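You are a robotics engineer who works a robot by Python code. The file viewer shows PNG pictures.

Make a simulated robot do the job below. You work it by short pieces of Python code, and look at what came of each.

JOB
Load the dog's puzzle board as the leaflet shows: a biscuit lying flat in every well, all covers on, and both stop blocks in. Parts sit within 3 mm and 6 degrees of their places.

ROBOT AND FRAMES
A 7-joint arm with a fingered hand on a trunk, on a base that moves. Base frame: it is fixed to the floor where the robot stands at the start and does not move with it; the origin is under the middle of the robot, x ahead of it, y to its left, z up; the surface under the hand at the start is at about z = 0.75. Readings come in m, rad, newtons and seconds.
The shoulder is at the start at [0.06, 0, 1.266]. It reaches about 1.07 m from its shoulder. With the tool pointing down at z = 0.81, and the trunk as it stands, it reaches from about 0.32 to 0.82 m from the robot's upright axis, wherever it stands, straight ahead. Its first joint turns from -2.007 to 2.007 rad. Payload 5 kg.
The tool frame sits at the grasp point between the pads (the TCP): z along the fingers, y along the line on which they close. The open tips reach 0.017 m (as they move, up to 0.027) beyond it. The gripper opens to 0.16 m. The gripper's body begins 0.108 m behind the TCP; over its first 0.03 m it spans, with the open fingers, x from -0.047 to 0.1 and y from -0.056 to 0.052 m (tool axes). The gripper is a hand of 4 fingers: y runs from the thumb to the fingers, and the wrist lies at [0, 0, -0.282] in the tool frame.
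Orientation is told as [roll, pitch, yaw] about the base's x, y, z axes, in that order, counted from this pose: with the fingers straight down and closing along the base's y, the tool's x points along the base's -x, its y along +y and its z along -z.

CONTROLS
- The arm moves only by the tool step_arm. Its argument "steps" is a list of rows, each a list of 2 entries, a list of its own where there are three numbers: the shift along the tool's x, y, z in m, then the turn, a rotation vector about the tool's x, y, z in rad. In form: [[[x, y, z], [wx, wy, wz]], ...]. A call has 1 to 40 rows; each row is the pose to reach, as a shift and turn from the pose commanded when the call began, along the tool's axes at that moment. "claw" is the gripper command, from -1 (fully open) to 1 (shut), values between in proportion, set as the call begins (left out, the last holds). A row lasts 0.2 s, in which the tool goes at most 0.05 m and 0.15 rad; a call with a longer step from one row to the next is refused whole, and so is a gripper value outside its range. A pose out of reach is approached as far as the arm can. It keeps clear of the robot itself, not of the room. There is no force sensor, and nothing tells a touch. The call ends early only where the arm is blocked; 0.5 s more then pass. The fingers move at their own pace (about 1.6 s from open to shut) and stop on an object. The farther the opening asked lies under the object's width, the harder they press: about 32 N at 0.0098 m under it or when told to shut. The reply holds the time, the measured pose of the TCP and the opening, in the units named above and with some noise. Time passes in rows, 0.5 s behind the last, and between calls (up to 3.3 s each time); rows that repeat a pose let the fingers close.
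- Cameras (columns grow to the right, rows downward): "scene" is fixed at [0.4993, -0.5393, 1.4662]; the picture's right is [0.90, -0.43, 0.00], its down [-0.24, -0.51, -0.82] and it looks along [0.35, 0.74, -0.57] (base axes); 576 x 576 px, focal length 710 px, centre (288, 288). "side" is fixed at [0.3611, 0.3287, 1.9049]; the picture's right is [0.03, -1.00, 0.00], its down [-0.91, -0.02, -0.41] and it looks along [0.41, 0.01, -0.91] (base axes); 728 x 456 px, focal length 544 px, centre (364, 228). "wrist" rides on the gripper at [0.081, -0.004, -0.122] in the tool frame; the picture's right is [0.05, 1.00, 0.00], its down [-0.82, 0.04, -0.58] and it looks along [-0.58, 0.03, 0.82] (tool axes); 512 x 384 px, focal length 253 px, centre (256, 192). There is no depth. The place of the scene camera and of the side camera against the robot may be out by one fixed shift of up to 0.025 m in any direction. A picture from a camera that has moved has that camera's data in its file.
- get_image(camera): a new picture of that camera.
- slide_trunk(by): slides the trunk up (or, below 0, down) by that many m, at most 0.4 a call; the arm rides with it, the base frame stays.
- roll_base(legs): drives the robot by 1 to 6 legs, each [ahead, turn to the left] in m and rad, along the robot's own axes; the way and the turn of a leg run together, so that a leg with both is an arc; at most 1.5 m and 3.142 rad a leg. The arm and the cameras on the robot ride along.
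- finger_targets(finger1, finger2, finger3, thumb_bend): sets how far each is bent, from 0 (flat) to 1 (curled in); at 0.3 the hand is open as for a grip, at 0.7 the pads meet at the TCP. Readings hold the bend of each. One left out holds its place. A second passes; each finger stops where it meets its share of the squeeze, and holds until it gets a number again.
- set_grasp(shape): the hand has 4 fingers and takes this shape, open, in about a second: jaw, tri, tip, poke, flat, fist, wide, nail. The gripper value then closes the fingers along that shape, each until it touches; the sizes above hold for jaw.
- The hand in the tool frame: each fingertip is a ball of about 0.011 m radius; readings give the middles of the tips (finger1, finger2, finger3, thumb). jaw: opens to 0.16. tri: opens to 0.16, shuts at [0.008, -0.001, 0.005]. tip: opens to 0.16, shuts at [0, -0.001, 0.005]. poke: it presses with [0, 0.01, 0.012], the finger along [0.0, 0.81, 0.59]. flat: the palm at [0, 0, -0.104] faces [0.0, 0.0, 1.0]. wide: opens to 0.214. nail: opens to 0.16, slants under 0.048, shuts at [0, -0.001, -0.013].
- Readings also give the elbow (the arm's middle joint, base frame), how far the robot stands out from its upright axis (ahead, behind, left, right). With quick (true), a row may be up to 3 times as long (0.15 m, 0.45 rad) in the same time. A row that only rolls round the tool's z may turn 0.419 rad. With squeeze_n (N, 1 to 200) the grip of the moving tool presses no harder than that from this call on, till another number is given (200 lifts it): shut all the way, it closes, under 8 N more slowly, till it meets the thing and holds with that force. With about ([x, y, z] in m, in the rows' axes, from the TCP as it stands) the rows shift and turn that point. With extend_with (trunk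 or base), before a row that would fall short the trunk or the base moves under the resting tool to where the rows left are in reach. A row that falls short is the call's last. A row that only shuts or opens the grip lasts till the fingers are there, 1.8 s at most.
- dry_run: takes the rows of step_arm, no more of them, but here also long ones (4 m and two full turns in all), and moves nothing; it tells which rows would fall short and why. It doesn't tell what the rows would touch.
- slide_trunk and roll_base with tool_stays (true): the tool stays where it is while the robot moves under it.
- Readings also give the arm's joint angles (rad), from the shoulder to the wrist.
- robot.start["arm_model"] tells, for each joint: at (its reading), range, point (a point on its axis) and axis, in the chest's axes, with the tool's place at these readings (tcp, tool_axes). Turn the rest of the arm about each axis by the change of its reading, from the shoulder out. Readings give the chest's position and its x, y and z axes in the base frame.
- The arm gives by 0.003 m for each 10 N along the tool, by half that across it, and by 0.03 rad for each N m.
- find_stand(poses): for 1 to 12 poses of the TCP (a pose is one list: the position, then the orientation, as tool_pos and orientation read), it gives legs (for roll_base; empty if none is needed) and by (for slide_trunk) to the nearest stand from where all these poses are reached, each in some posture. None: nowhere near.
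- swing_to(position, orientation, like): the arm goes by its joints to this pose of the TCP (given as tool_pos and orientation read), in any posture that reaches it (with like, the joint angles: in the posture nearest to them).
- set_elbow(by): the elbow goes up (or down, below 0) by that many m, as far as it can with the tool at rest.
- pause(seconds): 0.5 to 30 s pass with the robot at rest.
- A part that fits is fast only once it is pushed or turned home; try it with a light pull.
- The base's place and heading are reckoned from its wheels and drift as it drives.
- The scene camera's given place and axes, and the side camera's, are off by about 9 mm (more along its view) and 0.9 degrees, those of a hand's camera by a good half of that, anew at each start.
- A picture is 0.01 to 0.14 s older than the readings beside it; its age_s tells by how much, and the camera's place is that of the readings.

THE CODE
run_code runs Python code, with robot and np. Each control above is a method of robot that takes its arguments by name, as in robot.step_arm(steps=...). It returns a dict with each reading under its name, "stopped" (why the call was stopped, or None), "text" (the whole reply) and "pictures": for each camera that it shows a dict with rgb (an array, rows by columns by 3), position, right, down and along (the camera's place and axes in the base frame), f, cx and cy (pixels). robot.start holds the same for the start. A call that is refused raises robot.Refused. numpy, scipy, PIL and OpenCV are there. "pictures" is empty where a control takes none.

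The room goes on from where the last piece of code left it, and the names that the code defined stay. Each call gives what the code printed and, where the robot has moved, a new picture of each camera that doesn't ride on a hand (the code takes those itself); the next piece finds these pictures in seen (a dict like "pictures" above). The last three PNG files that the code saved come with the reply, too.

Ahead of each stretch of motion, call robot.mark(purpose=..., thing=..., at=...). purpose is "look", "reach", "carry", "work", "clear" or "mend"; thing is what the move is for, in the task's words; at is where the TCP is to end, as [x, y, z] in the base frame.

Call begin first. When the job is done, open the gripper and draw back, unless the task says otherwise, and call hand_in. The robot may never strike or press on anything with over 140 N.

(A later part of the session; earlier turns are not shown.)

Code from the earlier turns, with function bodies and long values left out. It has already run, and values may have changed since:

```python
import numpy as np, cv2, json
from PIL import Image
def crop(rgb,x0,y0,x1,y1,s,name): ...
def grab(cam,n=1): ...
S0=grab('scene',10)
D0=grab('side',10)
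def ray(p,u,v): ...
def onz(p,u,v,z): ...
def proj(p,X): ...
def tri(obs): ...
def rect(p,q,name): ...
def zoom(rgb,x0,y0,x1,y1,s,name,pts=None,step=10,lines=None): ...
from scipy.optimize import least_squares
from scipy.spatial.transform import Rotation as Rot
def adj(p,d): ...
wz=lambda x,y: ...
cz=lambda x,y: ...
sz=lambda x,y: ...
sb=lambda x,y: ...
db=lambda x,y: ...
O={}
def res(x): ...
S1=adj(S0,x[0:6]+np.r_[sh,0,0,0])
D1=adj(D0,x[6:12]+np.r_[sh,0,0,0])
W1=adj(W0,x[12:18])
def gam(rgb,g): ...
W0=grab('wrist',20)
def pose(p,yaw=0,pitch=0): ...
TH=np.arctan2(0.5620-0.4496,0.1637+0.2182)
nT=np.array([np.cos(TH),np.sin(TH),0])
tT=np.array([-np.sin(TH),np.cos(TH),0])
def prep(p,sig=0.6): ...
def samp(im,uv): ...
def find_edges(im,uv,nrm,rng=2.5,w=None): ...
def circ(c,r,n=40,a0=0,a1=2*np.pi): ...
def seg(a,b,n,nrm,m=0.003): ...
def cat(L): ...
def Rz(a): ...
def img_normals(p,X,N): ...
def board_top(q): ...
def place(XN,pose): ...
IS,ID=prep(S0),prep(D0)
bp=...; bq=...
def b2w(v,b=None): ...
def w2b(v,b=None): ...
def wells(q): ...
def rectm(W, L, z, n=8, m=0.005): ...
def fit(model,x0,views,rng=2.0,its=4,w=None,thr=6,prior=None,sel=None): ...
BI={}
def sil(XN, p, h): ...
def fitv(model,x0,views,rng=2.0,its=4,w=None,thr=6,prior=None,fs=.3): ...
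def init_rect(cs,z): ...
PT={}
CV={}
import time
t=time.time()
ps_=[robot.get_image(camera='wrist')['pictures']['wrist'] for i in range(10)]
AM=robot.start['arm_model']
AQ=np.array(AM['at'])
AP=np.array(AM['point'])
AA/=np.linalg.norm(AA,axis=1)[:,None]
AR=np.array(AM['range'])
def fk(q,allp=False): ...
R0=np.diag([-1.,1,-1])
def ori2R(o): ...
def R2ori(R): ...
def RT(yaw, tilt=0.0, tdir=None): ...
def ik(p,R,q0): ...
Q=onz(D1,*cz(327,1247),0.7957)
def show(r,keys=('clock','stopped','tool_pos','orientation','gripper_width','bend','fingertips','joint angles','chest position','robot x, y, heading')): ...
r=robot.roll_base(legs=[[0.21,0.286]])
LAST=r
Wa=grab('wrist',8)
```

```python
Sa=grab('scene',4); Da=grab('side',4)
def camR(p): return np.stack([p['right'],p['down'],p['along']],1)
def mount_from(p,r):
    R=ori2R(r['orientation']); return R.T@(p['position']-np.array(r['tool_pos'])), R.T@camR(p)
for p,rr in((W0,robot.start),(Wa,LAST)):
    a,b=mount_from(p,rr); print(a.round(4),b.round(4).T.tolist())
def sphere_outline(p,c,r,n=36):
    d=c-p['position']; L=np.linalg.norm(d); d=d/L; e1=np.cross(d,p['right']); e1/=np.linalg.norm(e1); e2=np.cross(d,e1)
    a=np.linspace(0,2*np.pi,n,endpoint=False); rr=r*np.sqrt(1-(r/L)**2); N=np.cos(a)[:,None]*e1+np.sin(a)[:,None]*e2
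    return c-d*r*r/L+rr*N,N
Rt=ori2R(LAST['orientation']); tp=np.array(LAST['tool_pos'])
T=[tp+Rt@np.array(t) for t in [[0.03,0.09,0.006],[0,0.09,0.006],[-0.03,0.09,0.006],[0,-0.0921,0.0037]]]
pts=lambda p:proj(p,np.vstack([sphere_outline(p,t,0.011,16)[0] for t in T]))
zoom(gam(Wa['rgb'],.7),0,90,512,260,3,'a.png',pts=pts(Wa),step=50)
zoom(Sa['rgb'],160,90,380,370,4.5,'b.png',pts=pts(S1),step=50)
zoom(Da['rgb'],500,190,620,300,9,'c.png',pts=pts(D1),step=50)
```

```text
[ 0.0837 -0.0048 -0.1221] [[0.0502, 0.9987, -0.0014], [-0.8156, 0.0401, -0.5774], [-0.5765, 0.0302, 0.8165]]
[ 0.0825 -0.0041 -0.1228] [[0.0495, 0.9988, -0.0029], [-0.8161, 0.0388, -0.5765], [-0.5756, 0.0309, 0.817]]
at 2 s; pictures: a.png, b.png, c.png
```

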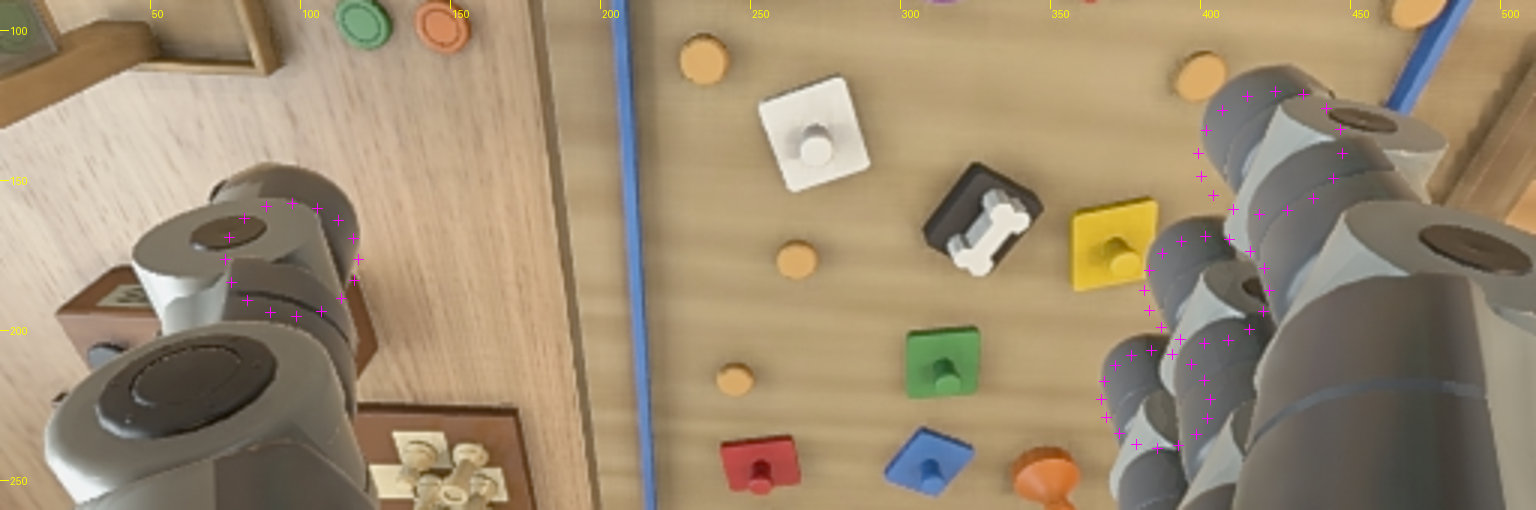

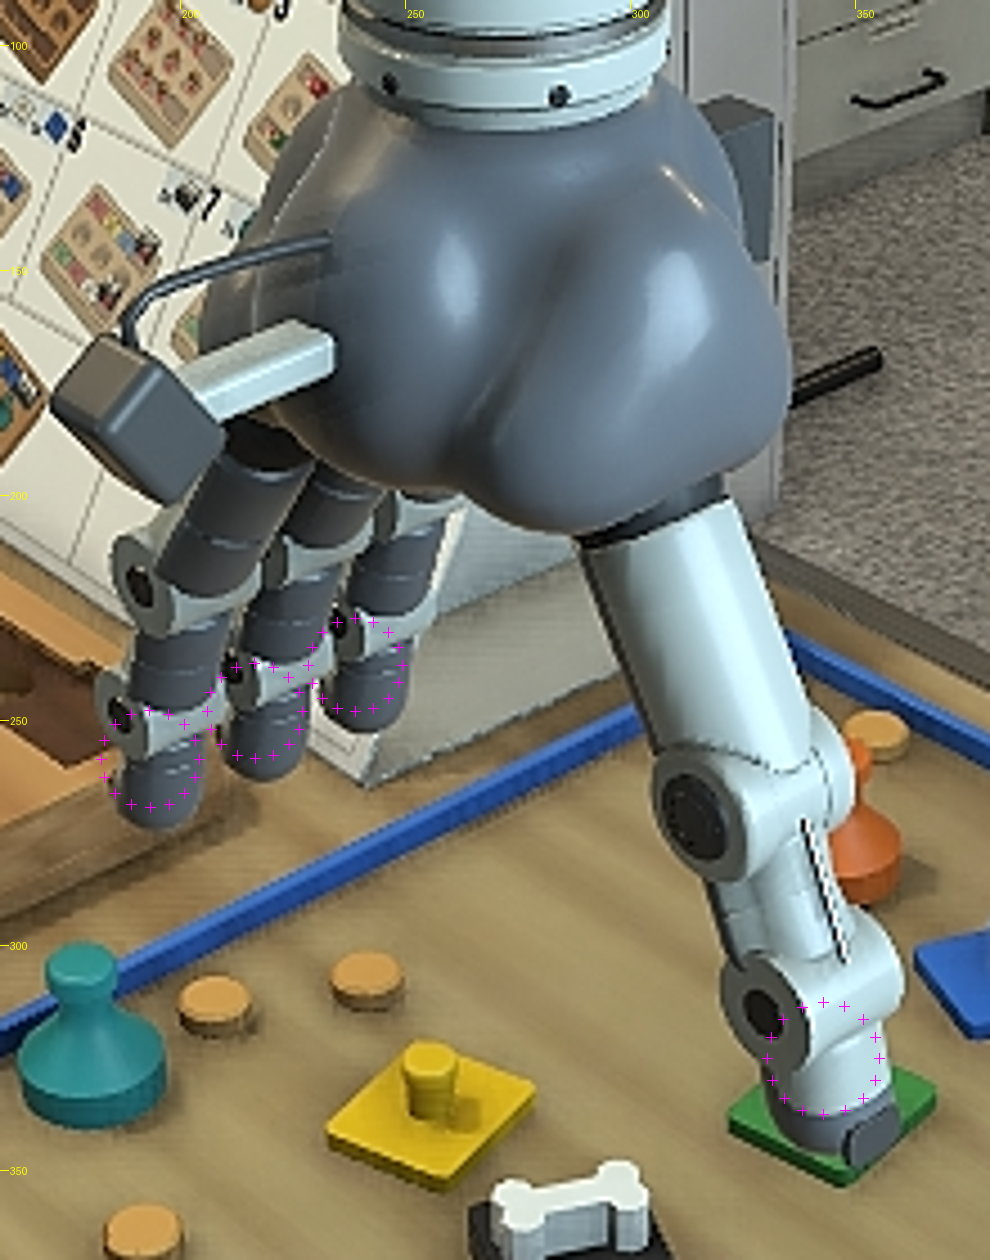

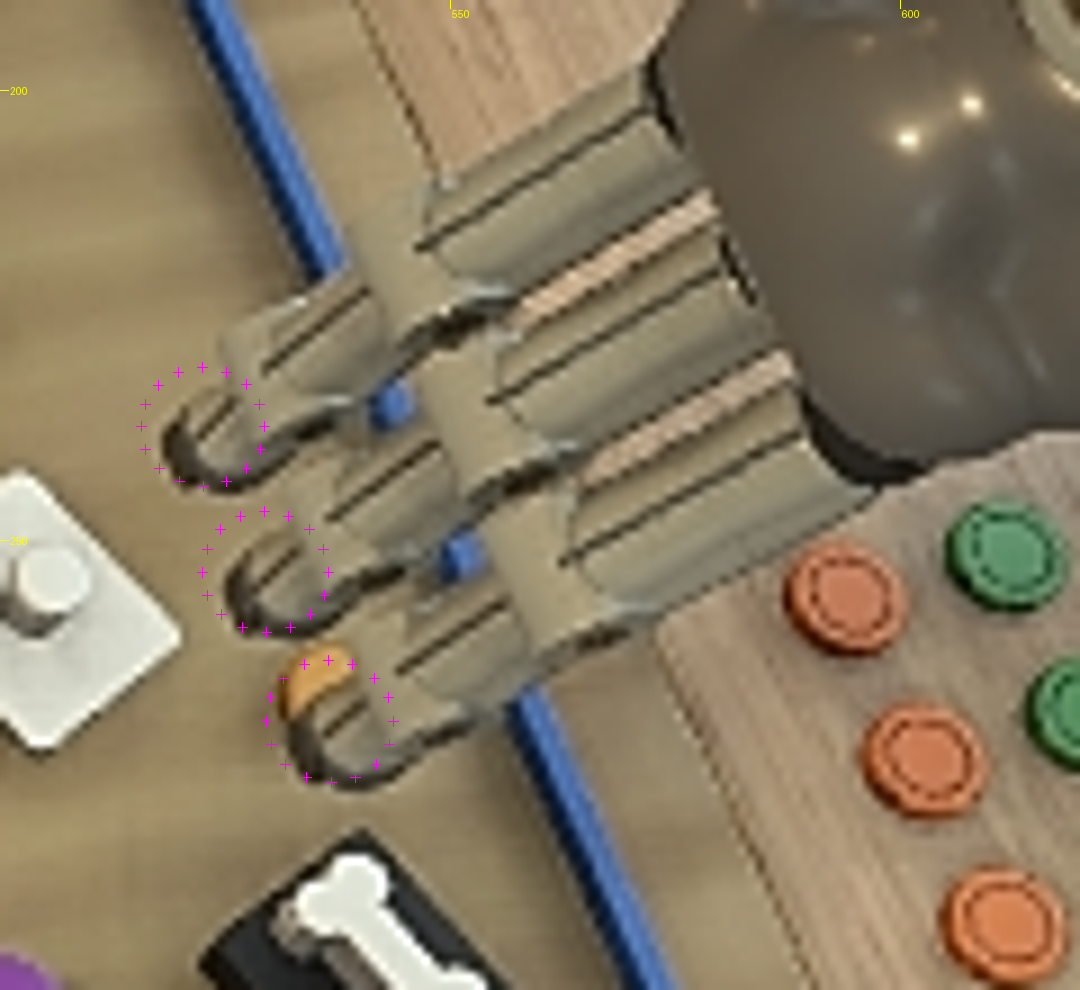

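```python
lib = r'''
import numpy as np, cv2
from scipy.optimize import least_squares
from scipy.spatial.transform import Rotation as Rot
LUM=np.array([.299,.587,.114])*1.5
def mkcam(R,t,p0):
    return {'position':np.array(t,float),'right':R[:,0],'down':R[:,1],'along':R[:,2],'f':p0['f'],'cx':p0['cx'],'cy':p0['cy']}
'''
exec(lib)
ZT=0.7862
DIM=dict(sW=.0495,sL=.057,sH=.006,kH=.0263,kR=.0088,bW=.0495,bL=.056,bH=.0148,cR=.0243,cH=.0135,ckH=.0526,ckR=.0115,iR=.0125,iH=.008,zt=ZT,
  tW=.547,tL=.437,tw=.008,tH=.0095, rs=bq[0],sp=bq[1],co=bq[2],hn=bq[3],hw=bq[4],y0=bq[5],y1=bq[6],yw=bq[7],BH=bp[2]-ZT)
OB={}
for n,x in BI.items(): OB[n]=dict(kind='bis',p=np.array([x[0],x[1],0.]))
for n,x in PT.items(): OB[n]=dict(kind='blk' if n[:3]=='blk' else 'sl',p=np.array([x[0],x[1],x[3]]))
for n,x in CV.items(): OB[n]=dict(kind='cov',p=np.array([x[0],x[1],0.]))
c=nT*0.873+tT*(-0.107); OB['tray']=dict(kind='tray',p=np.array([c[0],c[1],TH+0.008]))
OB['board']=dict(kind='board',p=np.array([bp[0],bp[1],bp[3]]))
def omodel(kind,pp,D,cpos):
    # edge points and outward normals in the map, as seen from cpos
    z=D['zt']; P4=np.array([pp[0],pp[1],z,pp[2]]); cam={'position':cpos}
    if kind=='bis': return sil(place(circ([0,0,D['iH']],D['iR'],24),P4),cam,D['iH'])
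    if kind=='sl': return sil(place(rectm(D['sW'],D['sL'],D['sH'],8),P4),cam,D['sH'])
    if kind=='blk': return sil(place(rectm(D['bW'],D['bL'],D['bH'],8),P4),cam,D['bH'])
    if kind=='cov': return sil(place(circ([0,0,D['cH']],D['cR'],32),P4),cam,D['cH'])
    if kind=='tray':
        a=place(rectm(D['tW'],D['tL'],D['tH'],30,.02),P4); X,N=place(rectm(D['tW']-2*D['tw'],D['tL']-2*D['tw'],D['tH'],30,.02),P4)
        return cat([a,(X,-N)])
    if kind=='board': return place(board_top([D[k] for k in('rs','sp','co','hn','hw','y0','y1','yw')]),P4+[0,0,D['BH'],0])
def camfromW(p,T=None):
    return mkcam(camR(p),p['position'],p)
def overlay(view,names=None,D=None):
    p=view['cam']; out=[]
    for n in (names or view['objs']):
        X,N=omodel(OB[n]['kind'],OB[n]['p'],D or DIM,p['position']); zz=(X-p['position'])@p['along']; out.append(proj(p,X[zz>.02]))
    return np.vstack(out)
# first guess of the hand camera from a few points
z2=lambda x,y:(x/2,y/2)
pp=[('b5',z2(469.5,220)),('b4',z2(531,353.5)),('b3',z2(490,433.5)),('b2',z2(511,535)),('b8',z2(801,231)),('b9',z2(945.5,181.5)),('b1',z2(720,538))]
s=least_squares(lambda d:np.concatenate([proj(adj(Wa,d),np.r_[OB[n]['p'][:2],ZT+.0065])-uv for n,uv in pp]),np.zeros(6)); print(s.x.round(4),np.abs(s.fun).max())
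allo=list(OB)
VW={'S0':dict(cam=S1,im=IS,rgb=S0['rgb'],objs=allo),'D0':dict(cam=D1,im=ID,rgb=D0['rgb'],objs=allo),
    'Wa':dict(cam=adj(Wa,s.x),im=prep(Wa),rgb=Wa['rgb'],objs=[n for n in allo if n not in('board','b6','b7','teal')],raw=Wa,read=LAST),
    'W0':dict(cam=W1,im=prep(W0),rgb=W0['rgb'],objs=['tray','blkN','white','b5','b4','b3','redF'],raw=W0,read=robot.start)}
zoom(Wa['rgb'],180,0,512,290,4.5,'a.png',pts=overlay(VW['Wa']),step=50)
zoom(S0['rgb'],50,220,560,576,3,'b.png',pts=overlay(VW['S0'],['tray']),step=50)
```

```text
[ 0.0053 -0.0019  0.0003 -0.0034  0.0038  0.0002] 0.2980833268740639
at 2 s; pictures: a.png, b.png
```

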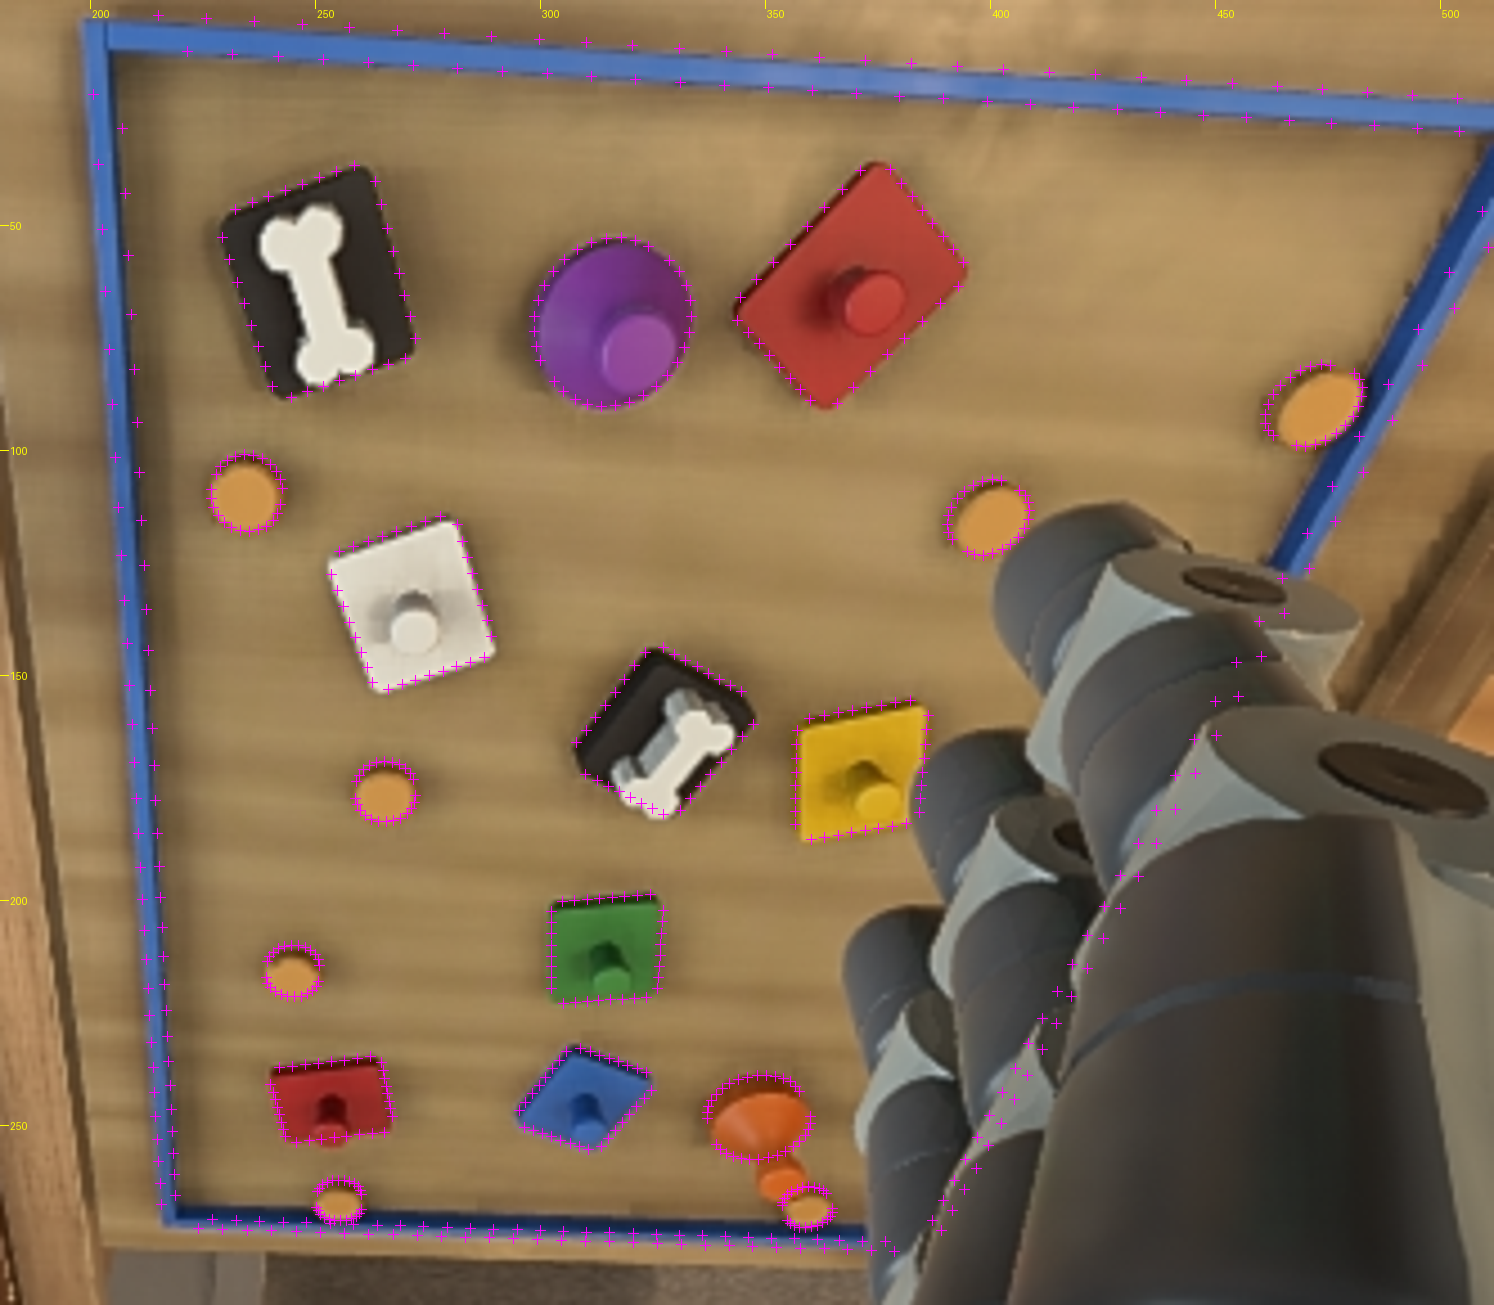

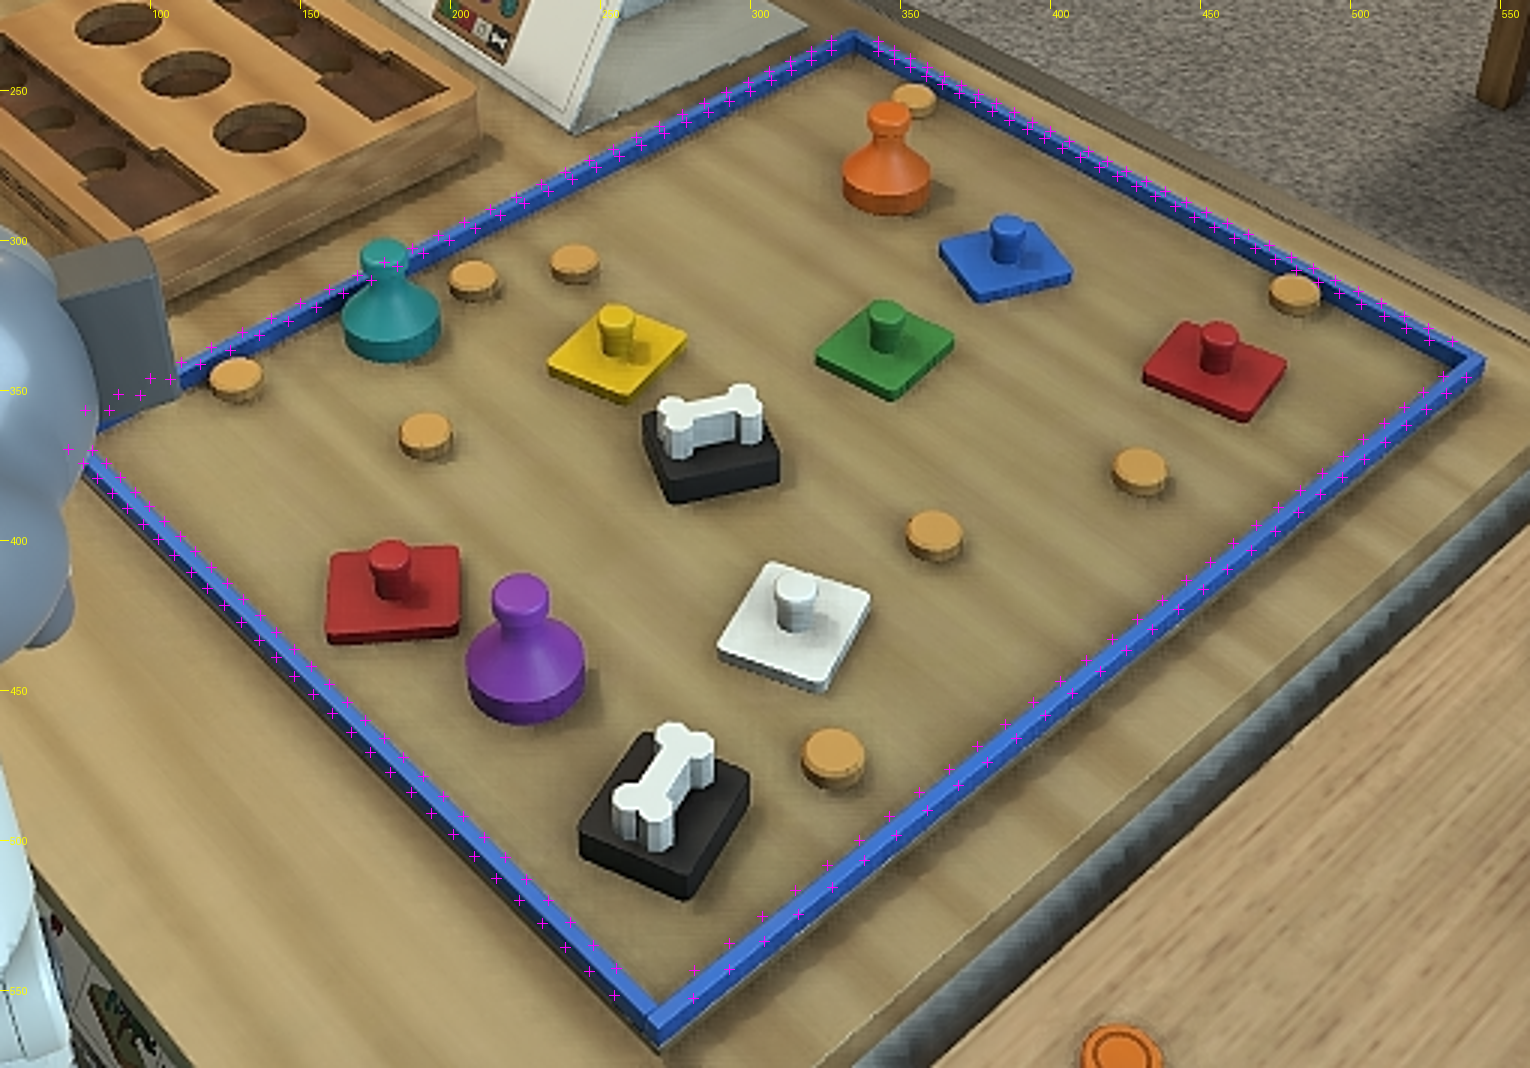

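```python
DIM.update(tw=.006,tW=.543,tL=.433,iR=.0119)
def ekind(n):
    k=OB[n]['kind']
    if k=='sl' and n[:5] in('white','yello'): return 'slt'
    return k
def omodel(kind,pp,D,cpos):
    z=D['zt']; P4=np.array([pp[0],pp[1],z,pp[2]]); cam={'position':cpos}
    if kind=='bis': return place(circ([0,0,D['iH']],D['iR'],20),P4)
    if kind=='sl': return sil(place(rectm(D['sW'],D['sL'],D['sH'],8),P4),cam,D['sH'])
    if kind=='slt': return place(rectm(D['sW'],D['sL'],D['sH'],8),P4)
    if kind=='blk': return sil(place(rectm(D['bW'],D['bL'],D['bH'],8),P4),cam,D['bH'])
    if kind=='cov': return sil(place(circ([0,0,D['cH']],D['cR'],32),P4),cam,D['cH'])
    if kind=='tray':
        a=place(rectm(D['tW'],D['tL'],D['tH'],30,.02),P4); X,N=place(rectm(D['tW']-2*D['tw'],D['tL']-2*D['tw'],D['tH'],30,.02),P4)
        return cat([a,(X,-N)])
    if kind=='board': return place(board_top([D[k] for k in('rs','sp','co','hn','hw','y0','y1','yw')]),P4+[0,0,D['BH'],0])
KD={'bis':['iR','iH'],'sl':['sW','sL','sH'],'slt':['sW','sL','sH'],'blk':['bW','bL','bH'],'cov':['cR','cH'],'tray':['tW','tL','tw','tH'],'board':['rs','sp','co','hn','hw','y0','y1','yw','BH']}
def EW(n):
    k=OB[n]['kind']
    if k=='bis': return [-.75,-.6,.1]
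    if k=='tray': return [.25,-.15,-.9]
    if k=='board': return [.7,.65,.2]
    if n[:5]=='white': return [-.45,-.7,-.5]
    if n[:6]=='yellow': return [-.6,-.7,.35]
    if n[:3]=='red': return [.1,.95,.3]
    if n[:6]=='orange': return [-.1,.9,.4]
    return [.65,.7,.1]
def satur(c): return (c.max(-1)-c.min(-1))/(c.max(-1)+1)
def overlay(view,names=None,D=None):
    p=view['cam']; out=[]
    for n in (names or view['objs']):
        X,N=omodel(ekind(n),OB[n]['p'],D or DIM,p['position']); zz=(X-p['position'])@p['along']; out.append(proj(p,X[zz>.02]))
    return np.vstack(out)
def measure(v,rng=1.5,names=None):
    p=v['cam']; H,Wd=v['im'].shape[:2]; M={}
    for n in (names or v['objs']):
        X,N=omodel(ekind(n),OB[n]['p'],DIM,p['position']); uv,nn=img_normals(p,X,N)
        vis=((X-p['position'])@p['along']>.03)&(uv[:,0]>5)&(uv[:,0]<Wd-5)&(uv[:,1]>5)&(uv[:,1]<H-5)
        if vis.sum()<4: continue
        idx=np.where(vis)[0]; e,m=find_edges(v['im'],uv[idx],nn[idx],rng,w=EW(n))
        so=satur(samp(v['im'],e+2.5*nn[idx])); si=satur(samp(v['im'],e-2.0*nn[idx]))
        ok=(m>5)
        if n[:5]!='white': ok&=so>.25
        if n[:3] not in('whi','blk'): ok&=si>.25
        if v.get('mask') is not None: ok&=~v['mask'][e[:,1].astype(int).clip(0,H-1),e[:,0].astype(int).clip(0,Wd-1)]
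        if ok.sum()>=4: M[n]=(idx[ok],e[ok],nn[idx][ok])
    return M
MT=np.array([0.0822,-0.0042,-0.1223]); MR=Rot.from_matrix(np.array([[0.0498,0.9988,-0.002],[-0.8159,0.0395,-0.577],[-0.576,0.0305,0.8168]]).T).as_matrix()
MT0,MR0=MT.copy(),MR.copy()
def raw_tool(p):   # the tool pose that a hand picture's own data stand for
    R=camR(p)@MR0.T; R=Rot.from_matrix(R).as_matrix(); return p['position']-R@MT0,R
def tool_of(cam):
    R=camR(cam)@MR.T; return cam['position']-R@MT,R
def cam_of(t,R): return mkcam(R@MR,t+R@MT,W0)
def BA(its=6,rng=1.5,verbose=True,views=None,sig=0.25):
    global MT,MR
    vs=views or list(VW); on=list(OB); dk=list(DIM)
    iv={k:6*i for i,k in enumerate(vs)}; o0=6*len(vs); io={k:o0+3*i for i,k in enumerate(on)}; d0=o0+3*len(on); idm={k:d0+i for i,k in enumerate(dk)}; m0=d0+len(dk); NP=m0+6
    for it in range(its):
        Hs=np.eye(NP)*1e2; g=np.zeros(NP); st={}
        def add(cols,J,r,w):
            cols=np.array(cols); Hs[np.ix_(cols,cols)]+=(J*w[:,None]).T@J; g[cols]+=J.T@(w*r)
        for k in vs:
            v=VW[k]; p=v['cam']
            if it in(0,2,4) and not v.get('frozen'): v['M']=measure(v,rng)
            rs=[]
            for n,(idx,e,nn) in v['M'].items():
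                kd=ekind(n); pp=OB[n]['p']; cp=p['position']
                f=lambda c,X:((proj(c,X[idx])-e)*nn).sum(1)
                X=omodel(kd,pp,DIM,cp)[0]; r=f(p,X); J=[];cols=[]; h=1e-5
                for j in range(6): J.append((f(adj(p,np.eye(6)[j]*h),X)-r)/h); cols.append(iv[k]+j)
                for j in range(3): J.append((f(p,omodel(kd,pp+np.eye(3)[j]*h,DIM,cp)[0])-r)/h); cols.append(io[n]+j)
                for dkey in KD[kd]+['zt']:
                    D2=dict(DIM); D2[dkey]+=h; J.append((f(p,omodel(kd,pp,D2,cp)[0])-r)/h); cols.append(idm[dkey])
                w=1/(1+(r/(1.4*sig))**2)/sig**2*(0.25 if kd!='board' else .4)
                add(cols,np.array(J).T,r,w); rs.append(r)
            st[k]=round(float(np.median(np.abs(np.concatenate(rs)))),2) if rs else None
            if 'raw' in v:
                tp_,Rp=v.get('tool') or raw_tool(v['raw']); sg=np.r_[[v.get('sp',.0008)]*3,[v.get('sr',.0015)]*3]
                def f2(d,dm):
                    c=adj(p,d); Rm=Rot.from_rotvec(dm[3:]).as_matrix()@MR; R=camR(c)@Rm.T; t=c['position']-R@(MT+dm[:3])
                    return np.r_[t-tp_,Rot.from_matrix(R@Rp.T).as_rotvec()]
                z=np.zeros(6); r=f2(z,z); J=np.array([(f2(np.eye(6)[j]*1e-5,z)-r)/1e-5 for j in range(6)]+[(f2(z,np.eye(6)[j]*1e-5)-r)/1e-5 for j in range(6)]).T
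                add(list(range(iv[k],iv[k]+6))+list(range(m0,m0+6)),J,r,1/sg**2); v['res']=r
            for Xw,uv,sg in v.get('pts',[]):
                r=proj(p,Xw)-uv; J=np.array([(proj(adj(p,np.eye(6)[j]*1e-5),Xw)-uv-r)/1e-5 for j in range(6)]).T; add(range(iv[k],iv[k]+6),J,r,np.ones(2)/sg**2)
        r=np.r_[MT-MT0,Rot.from_matrix(MR@MR0.T).as_rotvec()]; add(range(m0,m0+6),np.eye(6),r,1/np.r_[[.004]*3,[.006]*3]**2)
        for Xt,uv,sg in MPTS:
            def f3(dm): return proj(mkcam(Rot.from_rotvec(dm[3:]).as_matrix()@MR,MT+dm[:3],W0),Xt)-uv
            r=f3(np.zeros(6)); add(range(m0,m0+6),np.array([(f3(np.eye(6)[j]*1e-5)-r)/1e-5 for j in range(6)]).T,r,np.ones(2)/sg**2)
        d=-np.linalg.solve(Hs,g)
        for k in vs: VW[k]['cam']=adj(VW[k]['cam'],d[iv[k]:iv[k]+6])
        for n in on: OB[n]['p']=OB[n]['p']+d[io[n]:io[n]+3]
        for k in dk: DIM[k]+=d[idm[k]]
        MT=MT+d[m0:m0+3]; MR=Rot.from_rotvec(d[m0+3:]).as_matrix()@MR
    if verbose:
        sd=np.sqrt(np.diag(np.linalg.inv(Hs)))
        print('edge',st); print({k:round(float(x)*1000,1) for k,x in DIM.items()},'zt sd',round(sd[idm['zt']]*1000,2))
        print('mount',((MT-MT0)*1000).round(1),(Rot.from_matrix(MR@MR0.T).as_rotvec()*1000).round(1),'sd',(sd[m0:]*1000).round(1))
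        for k in vs:
            if 'res' in VW[k]: print(k,(VW[k]['res']*1000).round(1))
MPTS=[]
VW['W0'].update(sp=.003,sr=.006)
BA(6,2.0); BA(4,1.25)
zoom(Wa['rgb'],180,0,512,290,4.5,'a.png',pts=overlay(VW['Wa']),step=50)
```

```text
edge {'S0': 0.11, 'D0': 0.1, 'Wa': 0.14, 'W0': 0.16}
{'sW': 50.4, 'sL': 58.0, 'sH': 7.0, 'kH': 26.3, 'kR': 8.8, 'bW': 50.1, 'bL': 56.0, 'bH': 15.4, 'cR': 24.6, 'cH': 14.4, 'ckH': 52.6, 'ckR': 11.5, 'iR': 12.1, 'iH': 9.0, 'zt': 783.4, 'tW': 550.8, 'tL': 440.3, 'tw': 6.9, 'tH': 11.7, 'rs': 25.6, 'sp': 78.1, 'co': 76.1, 'hn': 19.8, 'hw': 26.1, 'y0': -117.4, 'y1': 116.5, 'yw': -58.0, 'BH': 35.9} zt sd 6.11
mount [ 0.2 -0.1  0. ] [-0.8 -0.6 -0.6] sd [3.8 3.9 4.  1.8 1.7 5.2]
Wa [ 0.  -0.  -0.1 -0.1 -0.  -0.1]
W0 [-0.2  0.4  1.6  2.  -0.6  2.9]
edge {'S0': 0.11, 'D0': 0.1, 'Wa': 0.13, 'W0': 0.17}
{'sW': 50.4, 'sL': 58.0, 'sH': 7.0, 'kH': 26.3, 'kR': 8.8, 'bW': 50.1, 'bL': 56.0, 'bH': 15.4, 'cR': 24.6, 'cH': 14.4, 'ckH': 52.6, 'ckR': 11.5, 'iR': 12.1, 'iH': 9.0, 'zt': 783.3, 'tW': 551.0, 'tL': 440.3, 'tw': 6.9, 'tH': 11.7, 'rs': 25.6, 'sp': 78.1, 'co': 76.1, 'hn': 19.8, 'hw': 26.1, 'y0': -117.5, 'y1': 116.5, 'yw': -58.0, 'BH': 35.9} zt sd 6.11
mount [ 0.2 -0.1  0. ] [-1.  -0.4 -0.6] sd [3.8 3.9 4.  1.8 1.7 5.2]
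Wa [ 0.  -0.  -0.1 -0.1 -0.  -0.2]
W0 [-0.2  0.4  1.5  2.1 -0.8  3.1]
at 2 s; pictures: a.png
```

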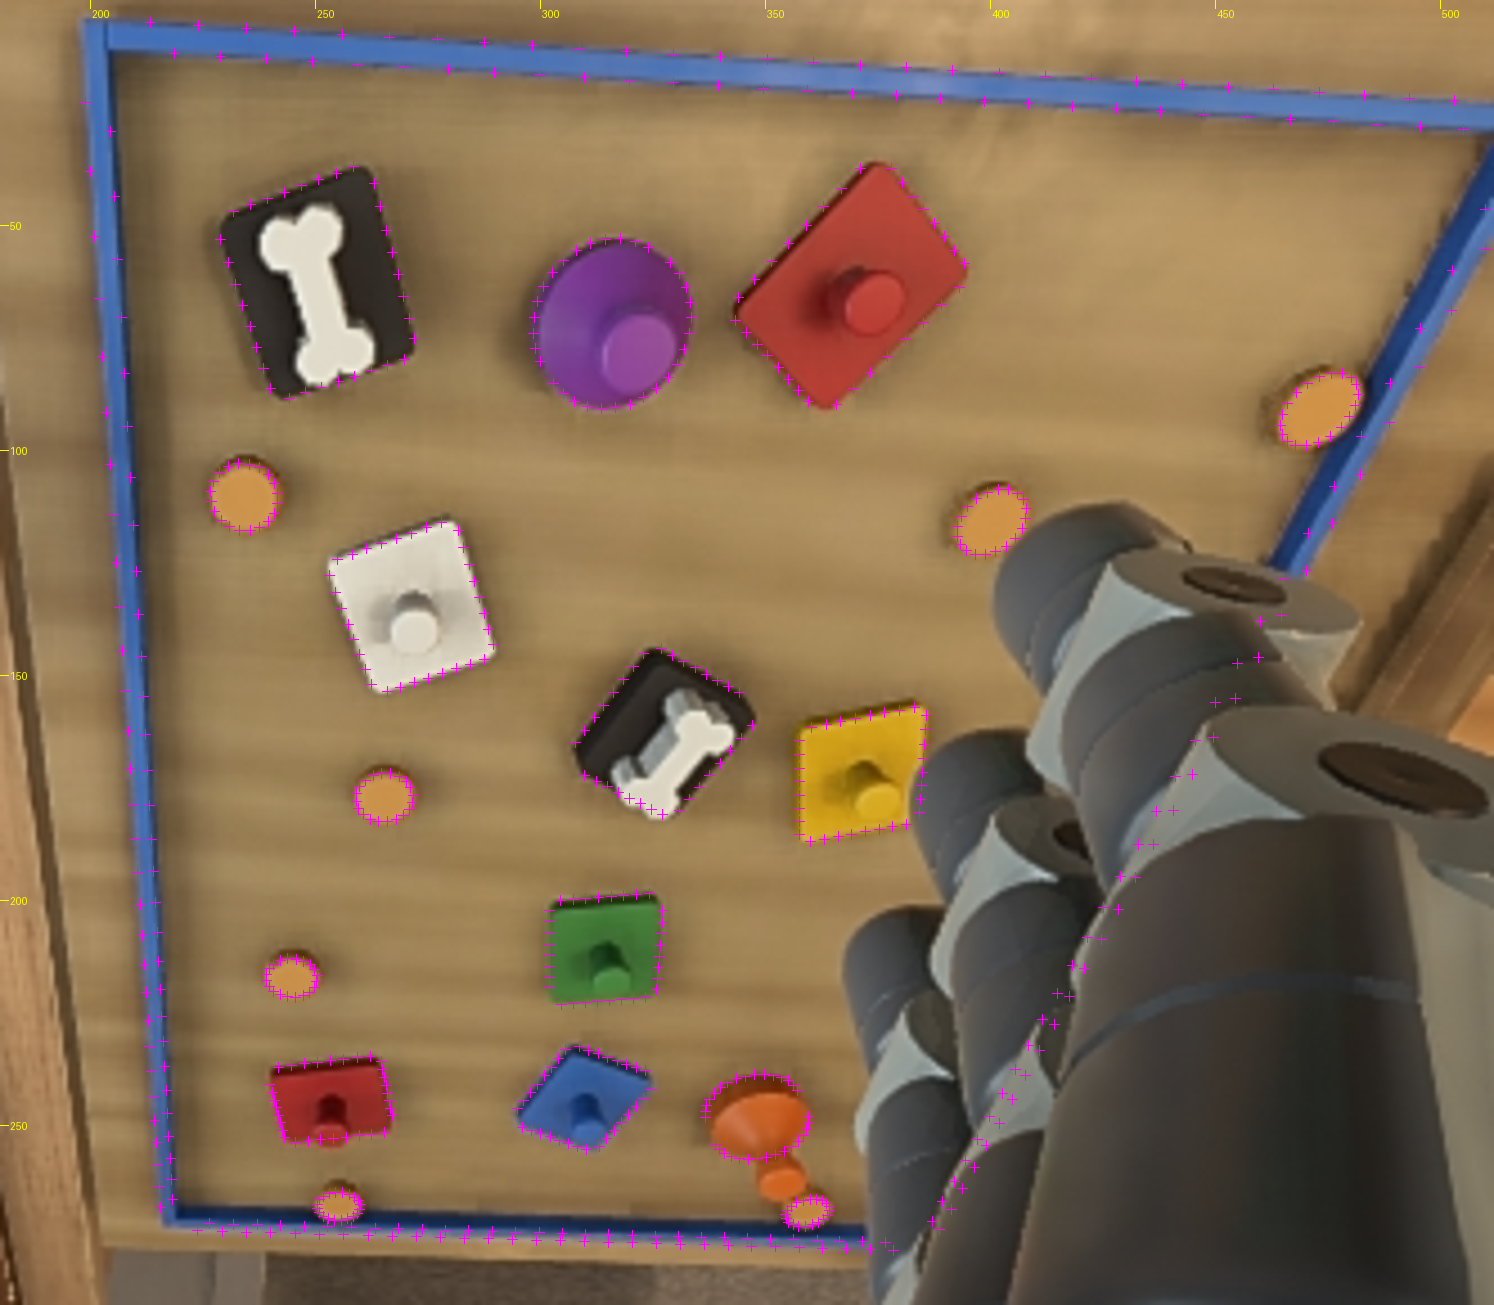

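```python
robot.mark(purpose='reach',thing='biscuit',at=[0.73,-0.042,0.929])
r=robot.slide_trunk(by=-0.15); show(r)
r=robot.set_grasp(shape='nail'); show(r); LAST=r
def addview(name,n=6,objs=None,rng=2.5,**kw):
    p=grab('wrist',n); t,R=raw_tool(p)
    VW[name]=dict(cam=cam_of(t,R),im=prep(p),rgb=p['rgb'],raw=dict((k,p[k]) for k in p if k not in('ims',)),read=LAST,objs=objs or [o for o in OB if not OB[o].get('gone')],**kw)
    return VW[name]
v=addview('Wb')
print(raw_tool(v['raw'])[0],R2ori(raw_tool(v['raw'])[1]))
zoom(v['rgb'],0,0,512,384,2.5,'a.png',pts=overlay(v),step=50)
```

```text
clock: 4.4 | tool_pos: [0.7283, -0.0428, 0.9304] | orientation: [-0.001, -0.001, 0.296] | gripper_width: 0.1598 | bend: [0.3, 0.3, 0.3, 0.3] | fingertips: [[0.0298, 0.0899, 0.0061], [0.0007, 0.0899, 0.0058], [-0.0297, 0.0901, 0.0055], [0.0, -0.0921, 0.0037]] | joint angles: [0.216, 0.365, -0.312, 2.021, -0.082, 0.906, -2.431] | chest position: [0.2083, 0.0298, 1.1159] | robot x, y, heading: [0.2099, 0.0293, 0.294]
clock: 5.3 | tool_pos: [0.728, -0.0429, 0.93] | orientation: [-0.001, -0.001, 0.296] | gripper_width: 0.1598 | bend: [0.02, 0.3, 0.02, 0.28] | fingertips: [[0.0297, 0.1235, -0.015], [0.0007, 0.0899, 0.0058], [-0.0304, 0.1241, -0.0152], [0.0005, -0.0925, 0.0037]] | joint angles: [0.216, 0.365, -0.312, 2.023, -0.082, 0.906, -2.431] | chest position: [0.2083, 0.0298, 1.1158] | robot x, y, heading: [0.2099, 0.0293, 0.294]
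[ 0.72921914 -0.04272025  0.92990862] [-9.56828645e-04 -1.53092110e-04  2.97180645e-01]
at 5 s; pictures: scene, side, a.png
```

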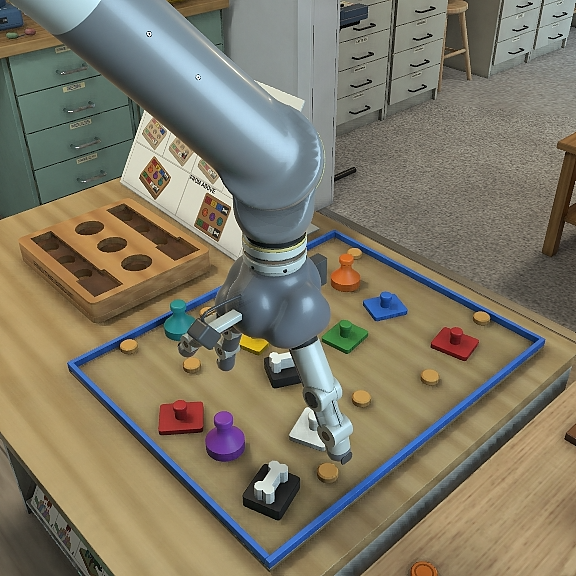

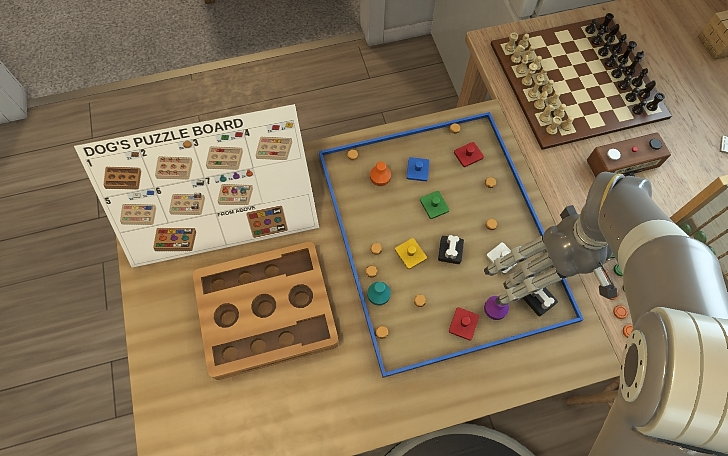

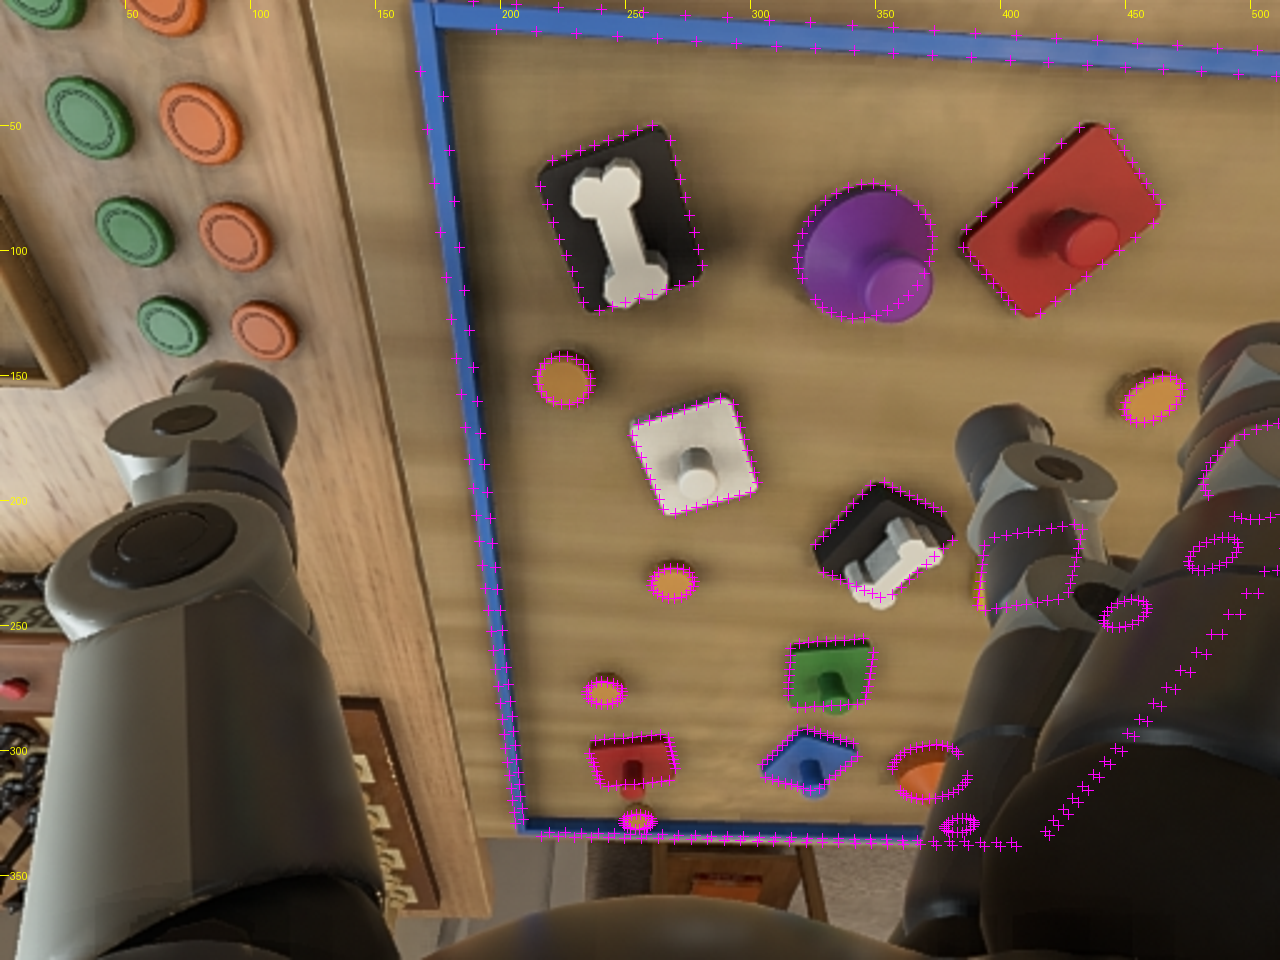

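```python
VW['Wb']['objs']=['tray','blkN','purple','redN','b5','white','b4','b3','b2','redF','blue','green','blkM','b8']
BA(6,1.5)
def height_pts(skip=()):
    # surface sample points of everything on the table
    z=DIM['zt']; P=[];Ln=[]
    def disc(c,r,h,n=16): return circ([c[0],c[1],z+h],r,n)[0]
    for n,o in OB.items():
        if n in skip or o.get('gone'): continue
        p=o['p']; k=o['kind']; P4=np.array([p[0],p[1],z,p[2]]); Q=[]
        grid=lambda W,L,h:np.array([[x,y,h] for x in np.linspace(-W/2,W/2,int(W/.005)+2) for y in np.linspace(-L/2,L/2,int(L/.005)+2)])@Rz(p[2]).T+P4[:3]
        if k=='bis': Q=[disc(p,.0125,.008),disc(p,.006,.008)]
        if k=='sl': Q=[grid(.05,.057,.006),disc(p,.009,.0265),disc(p,.008,.015)]
        if k=='blk': Q=[grid(.05,.056,.015),grid(.025,.05,.032)]
        if k=='cov': Q=[disc(p,.0245,.014,30),disc(p,.017,.024),disc(p,.009,.034),disc(p,.0118,.045),disc(p,.0115,.053)]
        if k=='tray': Q=[place(rectm(DIM['tW']-d,DIM['tL']-d,.0115,130,.001),P4)[0] for d in(0,.013)]
        if k=='board': Q=[grid(.236,.262,.036)]
        Q=np.vstack(Q); P.append(Q); Ln+=[n]*len(Q)
    # leaflet
    for s_ in np.linspace(0,1,30):
        for b_ in np.linspace(.15,.57,30): P.append([nT*(.955+.15*s_)+tT*b_+[0,0,z+.26*s_]]); Ln.append('leaflet')
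    return np.vstack(P),np.array(Ln)
def hand_balls(op,zp):
    B=[]
    for s in(-1,1):
        B+=[([0,s*(op/2+.011),zp],.011),([0,s*(op/2+.024),zp-.017],.015),([0,s*(op/2+.032),zp-.045],.016)]
    for x in(-.03,.03): B+=[([x,.124,-.015],.011),([x,.108,-.032],.015),([x,.088,-.055],.016)]
    return B
def clearance(t,R,B,skip=()):
    P,Ln=height_pts(skip); best=(1,None)
    for c,r_ in B:
        d=np.linalg.norm(P-(t+R@np.array(c)),axis=1)-r_; i=d.argmin()
        if d[i]<best[0]: best=(d[i],Ln[i])
    return best
for n in('b5','b4','b3','b8','b9','b6','b7'):
    p=OB[n]['p']; out=[]
    for yaw in np.arange(1.2,-3.3,-.2):
        c=clearance(np.array([p[0],p[1],DIM['zt']+.002]),RT(yaw),hand_balls(.036,-.01),(n,)); out.append('%.1f:%d'%(yaw,c[0]*1000))
    print(n,p[:2].round(4),' '.join(out))
```

```text
edge {'S0': 0.1, 'D0': 0.1, 'Wa': 0.14, 'W0': 0.17, 'Wb': 0.13}
{'sW': 50.4, 'sL': 58.0, 'sH': 6.8, 'kH': 26.3, 'kR': 8.8, 'bW': 50.1, 'bL': 56.0, 'bH': 15.3, 'cR': 24.6, 'cH': 14.3, 'ckH': 52.6, 'ckR': 11.5, 'iR': 12.1, 'iH': 9.0, 'zt': 783.7, 'tW': 550.9, 'tL': 440.0, 'tw': 6.7, 'tH': 11.7, 'rs': 25.6, 'sp': 78.1, 'co': 76.1, 'hn': 19.8, 'hw': 26.1, 'y0': -117.4, 'y1': 116.5, 'yw': -57.9, 'BH': 35.9} zt sd 4.57
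mount [ 0.1  0.1 -0. ] [-1.  -1.1 -0.2] sd [3.7 3.8 4.  1.4 1.2 5.2]
Wa [ 0.3 -0.1 -0.1 -0.3  0.5  0.1]
W0 [ 0.1  0.3  1.4  2.2 -0.3  3.4]
Wb [-0.3  0.1 -0.   0.2 -0.5 -0.3]
b5 [ 0.7845 -0.0586] 1.2:-6 1.0:-2 0.8:-5 0.6:-2 0.4:-4 0.2:0 0.0:1 -0.2:2 -0.4:0 -0.6:-1 -0.8:7 -1.0:-1 -1.2:0 -1.4:-5 -1.6:-6 -1.8:-9 -2.0:-3 -2.2:3 -2.4:2 -2.6:1 -2.8:0 -3.0:0 -3.2:1
b4 [0.886  0.0344] 1.2:-3 1.0:-12 0.8:-11 0.6:-10 0.4:-12 0.2:-11 0.0:-4 -0.2:-3 -0.4:0 -0.6:-8 -0.8:0 -1.0:9 -1.2:7 -1.4:0 -1.6:10 -1.8:0 -2.0:-5 -2.2:1 -2.4:-5 -2.6:-1 -2.8:6 -3.0:2 -3.2:-5
b3 [0.9947 0.0291] 1.2:1 1.0:6 0.8:0 0.6:0 0.4:0 0.2:0 0.0:0 -0.2:12 -0.4:11 -0.6:2 -0.8:0 -1.0:2 -1.2:0 -1.4:1 -1.6:-5 -1.8:9 -2.0:-4 -2.2:2 -2.4:12 -2.6:12 -2.8:11 -3.0:12 -3.2:13
b8 [0.7013 0.1999] 1.2:0 1.0:-5 0.8:-5 0.6:-3 0.4:-6 0.2:-6 0.0:-8 -0.2:-5 -0.4:-10 -0.6:-11 -0.8:-1 -1.0:-6 -1.2:-7 -1.4:0 -1.6:-7 -1.8:-12 -2.0:-7 -2.2:-8 -2.4:-12 -2.6:-8 -2.8:6 -3.0:-1 -3.2:-2
b9 [0.6308 0.2807] 1.2:-10 1.0:-9 0.8:-9 0.6:-11 0.4:-11 0.2:-11 0.0:-12 -0.2:-11 -0.4:-12 -0.6:-11 -0.8:-6 -1.0:-9 -1.2:-11 -1.4:-4 -1.6:-6 -1.8:-11 -2.0:-8 -2.2:-9 -2.4:-7 -2.6:-6 -2.8:-5 -3.0:-5 -3.2:-7
b6 [0.8186 0.2961] 1.2:-9 1.0:1 0.8:9 0.6:6 0.4:6 0.2:2 0.0:1 -0.2:0 -0.4:1 -0.6:-3 -0.8:1 -1.0:-5 -1.2:8 -1.4:6 -1.6:3 -1.8:3 -2.0:4 -2.2:8 -2.4:11 -2.6:9 -2.8:4 -3.0:0 -3.2:2
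b7 [0.7647 0.3055] 1.2:0 1.0:-8 0.8:-11 0.6:-12 0.4:-11 0.2:-12 0.0:-11 -0.2:-12 -0.4:-8 -0.6:0 -0.8:-6 -1.0:-11 -1.2:-9 -1.4:-10 -1.6:-8 -1.8:-2 -2.0:2 -2.2:-1 -2.4:-5 -2.6:-5 -2.8:-6 -3.0:-6 -3.2:-4
at 5 s; pictures: none, as the robot has not moved
```

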